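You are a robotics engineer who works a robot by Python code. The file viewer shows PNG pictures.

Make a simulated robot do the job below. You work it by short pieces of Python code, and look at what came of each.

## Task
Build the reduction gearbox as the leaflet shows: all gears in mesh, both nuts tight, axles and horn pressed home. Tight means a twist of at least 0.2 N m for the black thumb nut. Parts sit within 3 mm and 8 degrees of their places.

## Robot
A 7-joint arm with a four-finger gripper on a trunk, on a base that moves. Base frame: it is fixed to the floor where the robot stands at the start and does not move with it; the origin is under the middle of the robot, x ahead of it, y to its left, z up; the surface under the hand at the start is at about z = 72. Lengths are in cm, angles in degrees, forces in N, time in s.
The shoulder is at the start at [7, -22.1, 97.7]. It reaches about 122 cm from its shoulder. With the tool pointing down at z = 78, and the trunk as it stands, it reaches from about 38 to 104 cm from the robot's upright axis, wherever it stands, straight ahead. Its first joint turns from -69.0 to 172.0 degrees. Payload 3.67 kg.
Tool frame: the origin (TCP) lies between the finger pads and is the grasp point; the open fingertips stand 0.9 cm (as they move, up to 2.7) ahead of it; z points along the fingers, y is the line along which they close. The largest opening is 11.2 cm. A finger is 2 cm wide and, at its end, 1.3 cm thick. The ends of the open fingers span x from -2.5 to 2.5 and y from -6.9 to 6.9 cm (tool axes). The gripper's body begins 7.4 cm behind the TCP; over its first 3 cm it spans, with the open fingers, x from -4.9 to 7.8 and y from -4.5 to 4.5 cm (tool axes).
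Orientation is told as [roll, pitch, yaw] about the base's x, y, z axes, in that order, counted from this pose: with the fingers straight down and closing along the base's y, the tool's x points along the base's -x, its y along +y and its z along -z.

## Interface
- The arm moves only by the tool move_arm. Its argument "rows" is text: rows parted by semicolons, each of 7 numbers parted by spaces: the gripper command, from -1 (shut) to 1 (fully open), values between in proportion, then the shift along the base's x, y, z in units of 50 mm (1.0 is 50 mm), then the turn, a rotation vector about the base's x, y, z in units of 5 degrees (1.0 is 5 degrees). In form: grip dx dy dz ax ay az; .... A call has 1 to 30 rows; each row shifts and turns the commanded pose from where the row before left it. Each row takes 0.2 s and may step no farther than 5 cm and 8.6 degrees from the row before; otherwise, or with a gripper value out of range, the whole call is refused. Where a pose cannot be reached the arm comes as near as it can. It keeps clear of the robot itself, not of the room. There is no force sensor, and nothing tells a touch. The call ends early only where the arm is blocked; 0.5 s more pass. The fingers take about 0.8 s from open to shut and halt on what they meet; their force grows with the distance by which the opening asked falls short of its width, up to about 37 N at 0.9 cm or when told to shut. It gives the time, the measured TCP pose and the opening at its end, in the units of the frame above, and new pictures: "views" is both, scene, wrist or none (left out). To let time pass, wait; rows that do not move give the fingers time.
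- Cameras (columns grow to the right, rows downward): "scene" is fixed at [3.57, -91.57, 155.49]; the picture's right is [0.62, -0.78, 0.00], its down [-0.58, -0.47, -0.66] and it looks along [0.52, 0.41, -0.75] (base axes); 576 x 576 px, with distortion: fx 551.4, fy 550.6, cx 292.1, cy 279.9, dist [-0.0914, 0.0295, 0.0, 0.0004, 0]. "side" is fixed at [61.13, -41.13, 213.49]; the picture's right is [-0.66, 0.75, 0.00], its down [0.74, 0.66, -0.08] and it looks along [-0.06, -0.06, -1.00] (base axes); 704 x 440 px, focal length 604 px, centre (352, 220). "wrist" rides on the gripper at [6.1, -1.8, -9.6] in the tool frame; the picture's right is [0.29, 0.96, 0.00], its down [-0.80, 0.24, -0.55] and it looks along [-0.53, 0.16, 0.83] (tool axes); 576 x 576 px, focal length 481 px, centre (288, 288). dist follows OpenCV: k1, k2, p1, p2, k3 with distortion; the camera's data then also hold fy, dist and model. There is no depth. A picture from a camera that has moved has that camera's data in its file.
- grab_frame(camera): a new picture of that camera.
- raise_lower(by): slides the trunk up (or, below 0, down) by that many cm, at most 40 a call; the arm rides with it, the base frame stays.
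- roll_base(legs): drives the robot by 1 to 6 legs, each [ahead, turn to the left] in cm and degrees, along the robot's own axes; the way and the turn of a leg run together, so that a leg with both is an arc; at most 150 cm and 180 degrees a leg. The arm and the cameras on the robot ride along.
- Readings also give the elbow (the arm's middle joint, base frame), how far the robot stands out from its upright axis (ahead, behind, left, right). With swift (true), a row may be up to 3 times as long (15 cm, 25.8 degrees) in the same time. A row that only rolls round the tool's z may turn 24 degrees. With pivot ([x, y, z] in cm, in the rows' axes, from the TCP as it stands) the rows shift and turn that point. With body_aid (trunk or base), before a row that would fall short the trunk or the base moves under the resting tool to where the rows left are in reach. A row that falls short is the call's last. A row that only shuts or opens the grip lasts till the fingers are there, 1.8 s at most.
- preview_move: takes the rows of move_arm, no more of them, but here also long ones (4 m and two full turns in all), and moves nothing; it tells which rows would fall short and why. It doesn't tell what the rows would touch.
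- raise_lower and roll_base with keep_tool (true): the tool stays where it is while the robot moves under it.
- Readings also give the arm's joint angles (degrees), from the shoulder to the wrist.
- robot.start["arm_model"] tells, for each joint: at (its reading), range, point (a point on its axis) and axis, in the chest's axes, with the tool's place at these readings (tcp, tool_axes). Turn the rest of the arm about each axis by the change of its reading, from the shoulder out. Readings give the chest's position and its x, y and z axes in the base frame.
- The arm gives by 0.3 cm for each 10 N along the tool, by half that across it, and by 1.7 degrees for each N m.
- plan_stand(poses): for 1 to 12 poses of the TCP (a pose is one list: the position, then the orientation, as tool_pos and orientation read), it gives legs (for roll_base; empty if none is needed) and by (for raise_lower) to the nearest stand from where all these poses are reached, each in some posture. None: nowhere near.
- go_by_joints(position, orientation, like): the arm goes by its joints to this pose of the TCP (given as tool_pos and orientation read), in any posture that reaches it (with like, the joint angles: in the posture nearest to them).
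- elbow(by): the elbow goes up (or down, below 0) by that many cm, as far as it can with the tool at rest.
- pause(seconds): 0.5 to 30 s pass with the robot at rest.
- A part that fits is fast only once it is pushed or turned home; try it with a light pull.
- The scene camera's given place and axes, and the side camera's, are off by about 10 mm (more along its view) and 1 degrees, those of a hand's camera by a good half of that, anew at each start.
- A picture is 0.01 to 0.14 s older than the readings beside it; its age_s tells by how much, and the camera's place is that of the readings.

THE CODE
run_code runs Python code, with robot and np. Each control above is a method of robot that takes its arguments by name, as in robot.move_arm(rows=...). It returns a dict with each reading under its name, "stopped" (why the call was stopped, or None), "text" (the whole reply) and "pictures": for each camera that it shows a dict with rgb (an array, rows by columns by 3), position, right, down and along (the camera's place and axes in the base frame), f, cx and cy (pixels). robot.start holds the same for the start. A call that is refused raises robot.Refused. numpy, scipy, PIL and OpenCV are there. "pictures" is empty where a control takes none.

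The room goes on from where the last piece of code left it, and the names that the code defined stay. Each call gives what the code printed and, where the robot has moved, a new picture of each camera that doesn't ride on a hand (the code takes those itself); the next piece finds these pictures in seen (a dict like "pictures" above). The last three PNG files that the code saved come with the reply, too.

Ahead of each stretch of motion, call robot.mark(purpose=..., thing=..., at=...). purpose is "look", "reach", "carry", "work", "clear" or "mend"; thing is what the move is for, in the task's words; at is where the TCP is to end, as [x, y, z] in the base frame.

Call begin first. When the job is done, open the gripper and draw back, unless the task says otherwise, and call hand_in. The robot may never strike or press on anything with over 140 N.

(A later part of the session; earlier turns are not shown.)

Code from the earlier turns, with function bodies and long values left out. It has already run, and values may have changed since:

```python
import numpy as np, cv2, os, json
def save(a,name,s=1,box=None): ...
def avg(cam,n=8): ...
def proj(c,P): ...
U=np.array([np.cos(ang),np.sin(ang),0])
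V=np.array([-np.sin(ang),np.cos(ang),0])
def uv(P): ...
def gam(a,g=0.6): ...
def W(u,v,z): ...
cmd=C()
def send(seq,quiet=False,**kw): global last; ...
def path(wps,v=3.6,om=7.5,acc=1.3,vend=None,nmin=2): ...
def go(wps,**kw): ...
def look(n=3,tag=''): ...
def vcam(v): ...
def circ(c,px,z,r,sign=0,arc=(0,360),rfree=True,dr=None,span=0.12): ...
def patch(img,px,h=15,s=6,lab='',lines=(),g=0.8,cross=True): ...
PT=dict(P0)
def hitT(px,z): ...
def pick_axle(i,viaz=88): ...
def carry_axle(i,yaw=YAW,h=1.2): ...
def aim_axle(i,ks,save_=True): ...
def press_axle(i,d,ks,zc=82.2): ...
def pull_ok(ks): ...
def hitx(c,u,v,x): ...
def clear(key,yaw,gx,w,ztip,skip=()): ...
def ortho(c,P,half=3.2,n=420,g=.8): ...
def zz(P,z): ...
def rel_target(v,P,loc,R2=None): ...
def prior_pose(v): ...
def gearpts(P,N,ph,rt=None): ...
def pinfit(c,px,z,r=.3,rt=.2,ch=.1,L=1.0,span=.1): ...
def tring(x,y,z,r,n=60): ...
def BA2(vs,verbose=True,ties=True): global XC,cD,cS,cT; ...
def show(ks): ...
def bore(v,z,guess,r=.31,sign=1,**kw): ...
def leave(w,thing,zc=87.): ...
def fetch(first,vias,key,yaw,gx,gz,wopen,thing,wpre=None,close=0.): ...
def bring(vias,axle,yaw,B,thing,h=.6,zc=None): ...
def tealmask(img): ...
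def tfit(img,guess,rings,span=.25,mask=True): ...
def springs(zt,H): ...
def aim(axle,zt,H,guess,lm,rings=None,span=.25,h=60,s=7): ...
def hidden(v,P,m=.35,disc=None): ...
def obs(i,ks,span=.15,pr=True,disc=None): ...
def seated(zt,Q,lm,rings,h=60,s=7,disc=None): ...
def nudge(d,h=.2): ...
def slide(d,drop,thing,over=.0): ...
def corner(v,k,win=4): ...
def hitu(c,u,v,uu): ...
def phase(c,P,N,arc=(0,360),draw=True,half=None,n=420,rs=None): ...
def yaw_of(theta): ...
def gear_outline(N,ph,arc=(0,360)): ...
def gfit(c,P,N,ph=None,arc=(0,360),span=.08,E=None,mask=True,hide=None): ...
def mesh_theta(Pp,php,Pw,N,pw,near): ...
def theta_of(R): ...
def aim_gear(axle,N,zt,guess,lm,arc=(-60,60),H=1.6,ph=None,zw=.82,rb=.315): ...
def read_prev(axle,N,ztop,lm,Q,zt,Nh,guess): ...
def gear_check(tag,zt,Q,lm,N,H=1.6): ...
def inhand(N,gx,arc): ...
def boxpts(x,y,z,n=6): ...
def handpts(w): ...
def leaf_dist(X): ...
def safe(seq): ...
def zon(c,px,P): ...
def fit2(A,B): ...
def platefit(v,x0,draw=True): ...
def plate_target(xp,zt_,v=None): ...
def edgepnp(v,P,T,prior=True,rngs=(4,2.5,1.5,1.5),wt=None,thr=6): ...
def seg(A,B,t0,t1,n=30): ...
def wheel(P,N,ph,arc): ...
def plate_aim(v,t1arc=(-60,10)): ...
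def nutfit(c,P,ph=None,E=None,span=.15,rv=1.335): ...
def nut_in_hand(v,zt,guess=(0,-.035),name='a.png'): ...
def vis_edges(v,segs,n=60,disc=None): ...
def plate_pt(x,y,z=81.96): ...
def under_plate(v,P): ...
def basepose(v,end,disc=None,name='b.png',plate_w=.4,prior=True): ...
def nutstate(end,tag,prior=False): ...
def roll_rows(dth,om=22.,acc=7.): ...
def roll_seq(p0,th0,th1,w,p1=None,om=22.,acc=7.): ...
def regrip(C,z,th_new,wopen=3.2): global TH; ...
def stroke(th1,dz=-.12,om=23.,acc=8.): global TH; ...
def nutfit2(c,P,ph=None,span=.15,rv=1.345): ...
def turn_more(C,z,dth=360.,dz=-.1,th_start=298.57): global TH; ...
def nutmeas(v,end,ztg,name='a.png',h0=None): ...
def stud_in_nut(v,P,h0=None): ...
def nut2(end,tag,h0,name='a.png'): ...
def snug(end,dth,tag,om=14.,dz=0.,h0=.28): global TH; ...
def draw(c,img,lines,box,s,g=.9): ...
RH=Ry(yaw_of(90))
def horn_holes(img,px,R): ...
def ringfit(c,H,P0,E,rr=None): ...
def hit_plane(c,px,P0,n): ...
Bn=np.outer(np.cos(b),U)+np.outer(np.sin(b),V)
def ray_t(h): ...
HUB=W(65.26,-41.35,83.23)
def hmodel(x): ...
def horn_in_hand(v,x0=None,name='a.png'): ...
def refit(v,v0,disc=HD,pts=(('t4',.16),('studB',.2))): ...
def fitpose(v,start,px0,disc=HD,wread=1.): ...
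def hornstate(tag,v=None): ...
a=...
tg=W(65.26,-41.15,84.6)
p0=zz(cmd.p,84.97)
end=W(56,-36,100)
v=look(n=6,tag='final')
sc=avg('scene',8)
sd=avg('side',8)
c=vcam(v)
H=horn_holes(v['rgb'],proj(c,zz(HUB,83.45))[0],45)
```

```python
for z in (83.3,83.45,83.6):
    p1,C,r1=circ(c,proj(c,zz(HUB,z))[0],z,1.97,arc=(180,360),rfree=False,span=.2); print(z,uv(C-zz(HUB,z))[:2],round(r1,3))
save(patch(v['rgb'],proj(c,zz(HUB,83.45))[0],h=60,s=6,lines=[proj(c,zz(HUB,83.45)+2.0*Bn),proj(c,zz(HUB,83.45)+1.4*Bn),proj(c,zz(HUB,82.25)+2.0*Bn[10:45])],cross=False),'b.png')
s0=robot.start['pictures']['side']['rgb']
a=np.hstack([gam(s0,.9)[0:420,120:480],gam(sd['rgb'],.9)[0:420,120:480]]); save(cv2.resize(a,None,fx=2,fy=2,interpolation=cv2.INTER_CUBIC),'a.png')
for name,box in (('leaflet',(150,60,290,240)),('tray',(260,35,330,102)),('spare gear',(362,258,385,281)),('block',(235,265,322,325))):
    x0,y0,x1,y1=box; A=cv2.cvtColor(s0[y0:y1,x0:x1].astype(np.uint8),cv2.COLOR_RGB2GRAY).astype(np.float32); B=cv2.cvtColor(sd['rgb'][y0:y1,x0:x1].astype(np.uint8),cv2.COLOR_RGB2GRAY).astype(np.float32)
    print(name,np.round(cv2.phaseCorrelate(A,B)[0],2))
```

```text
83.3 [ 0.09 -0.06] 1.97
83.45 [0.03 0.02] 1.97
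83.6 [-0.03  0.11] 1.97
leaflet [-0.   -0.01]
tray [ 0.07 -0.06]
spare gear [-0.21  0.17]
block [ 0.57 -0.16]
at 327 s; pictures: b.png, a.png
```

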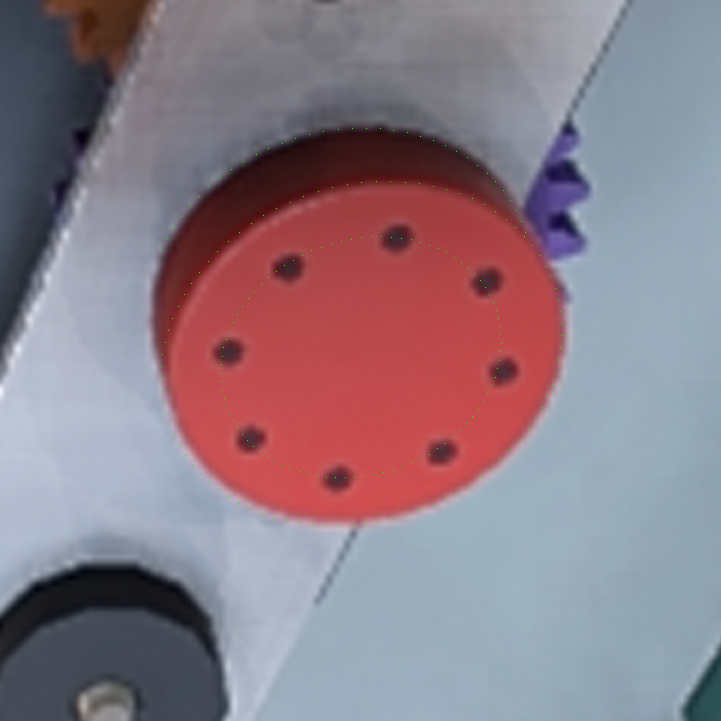

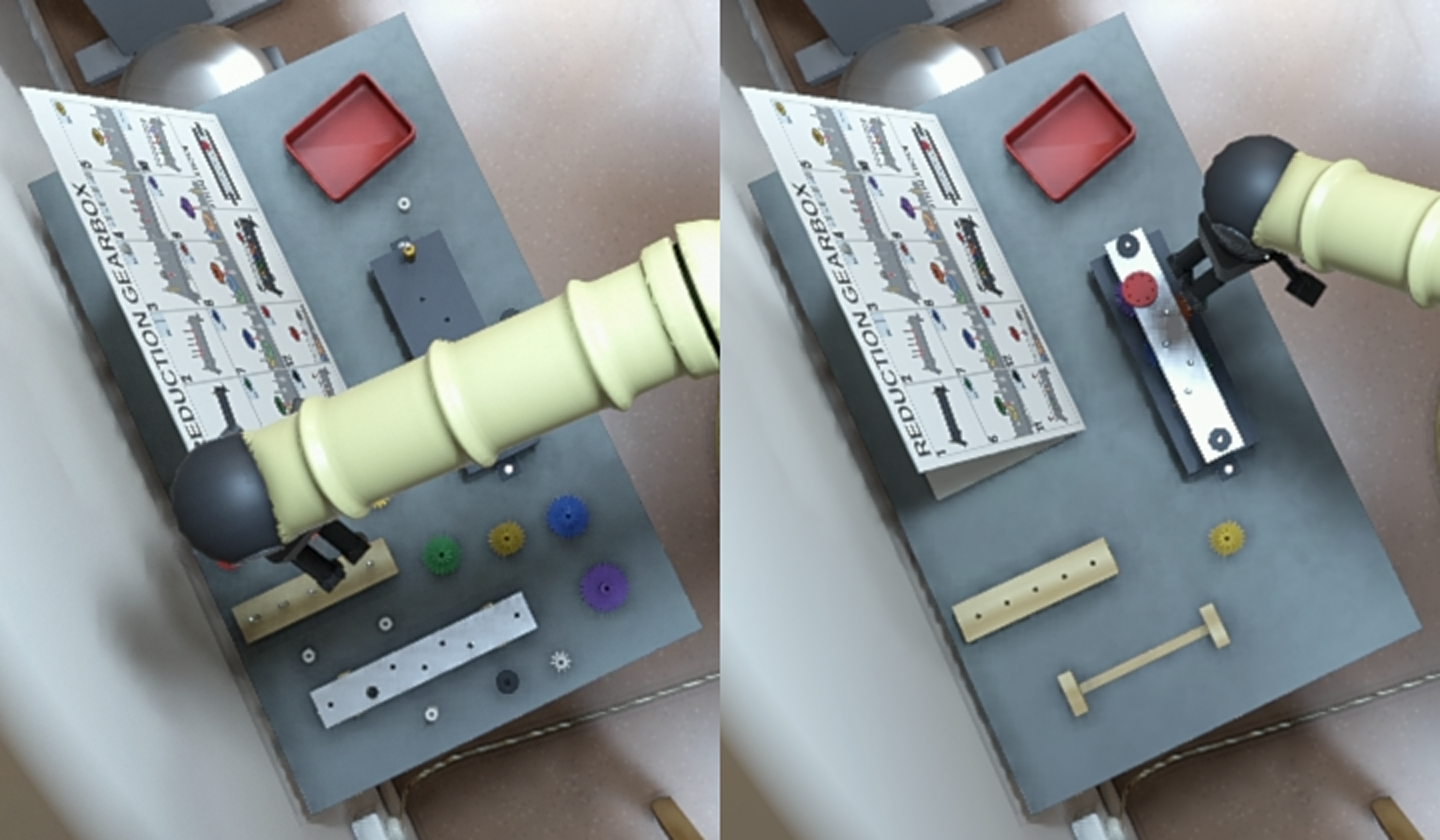

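Request:
hand_in()

```text
Handed in.
```

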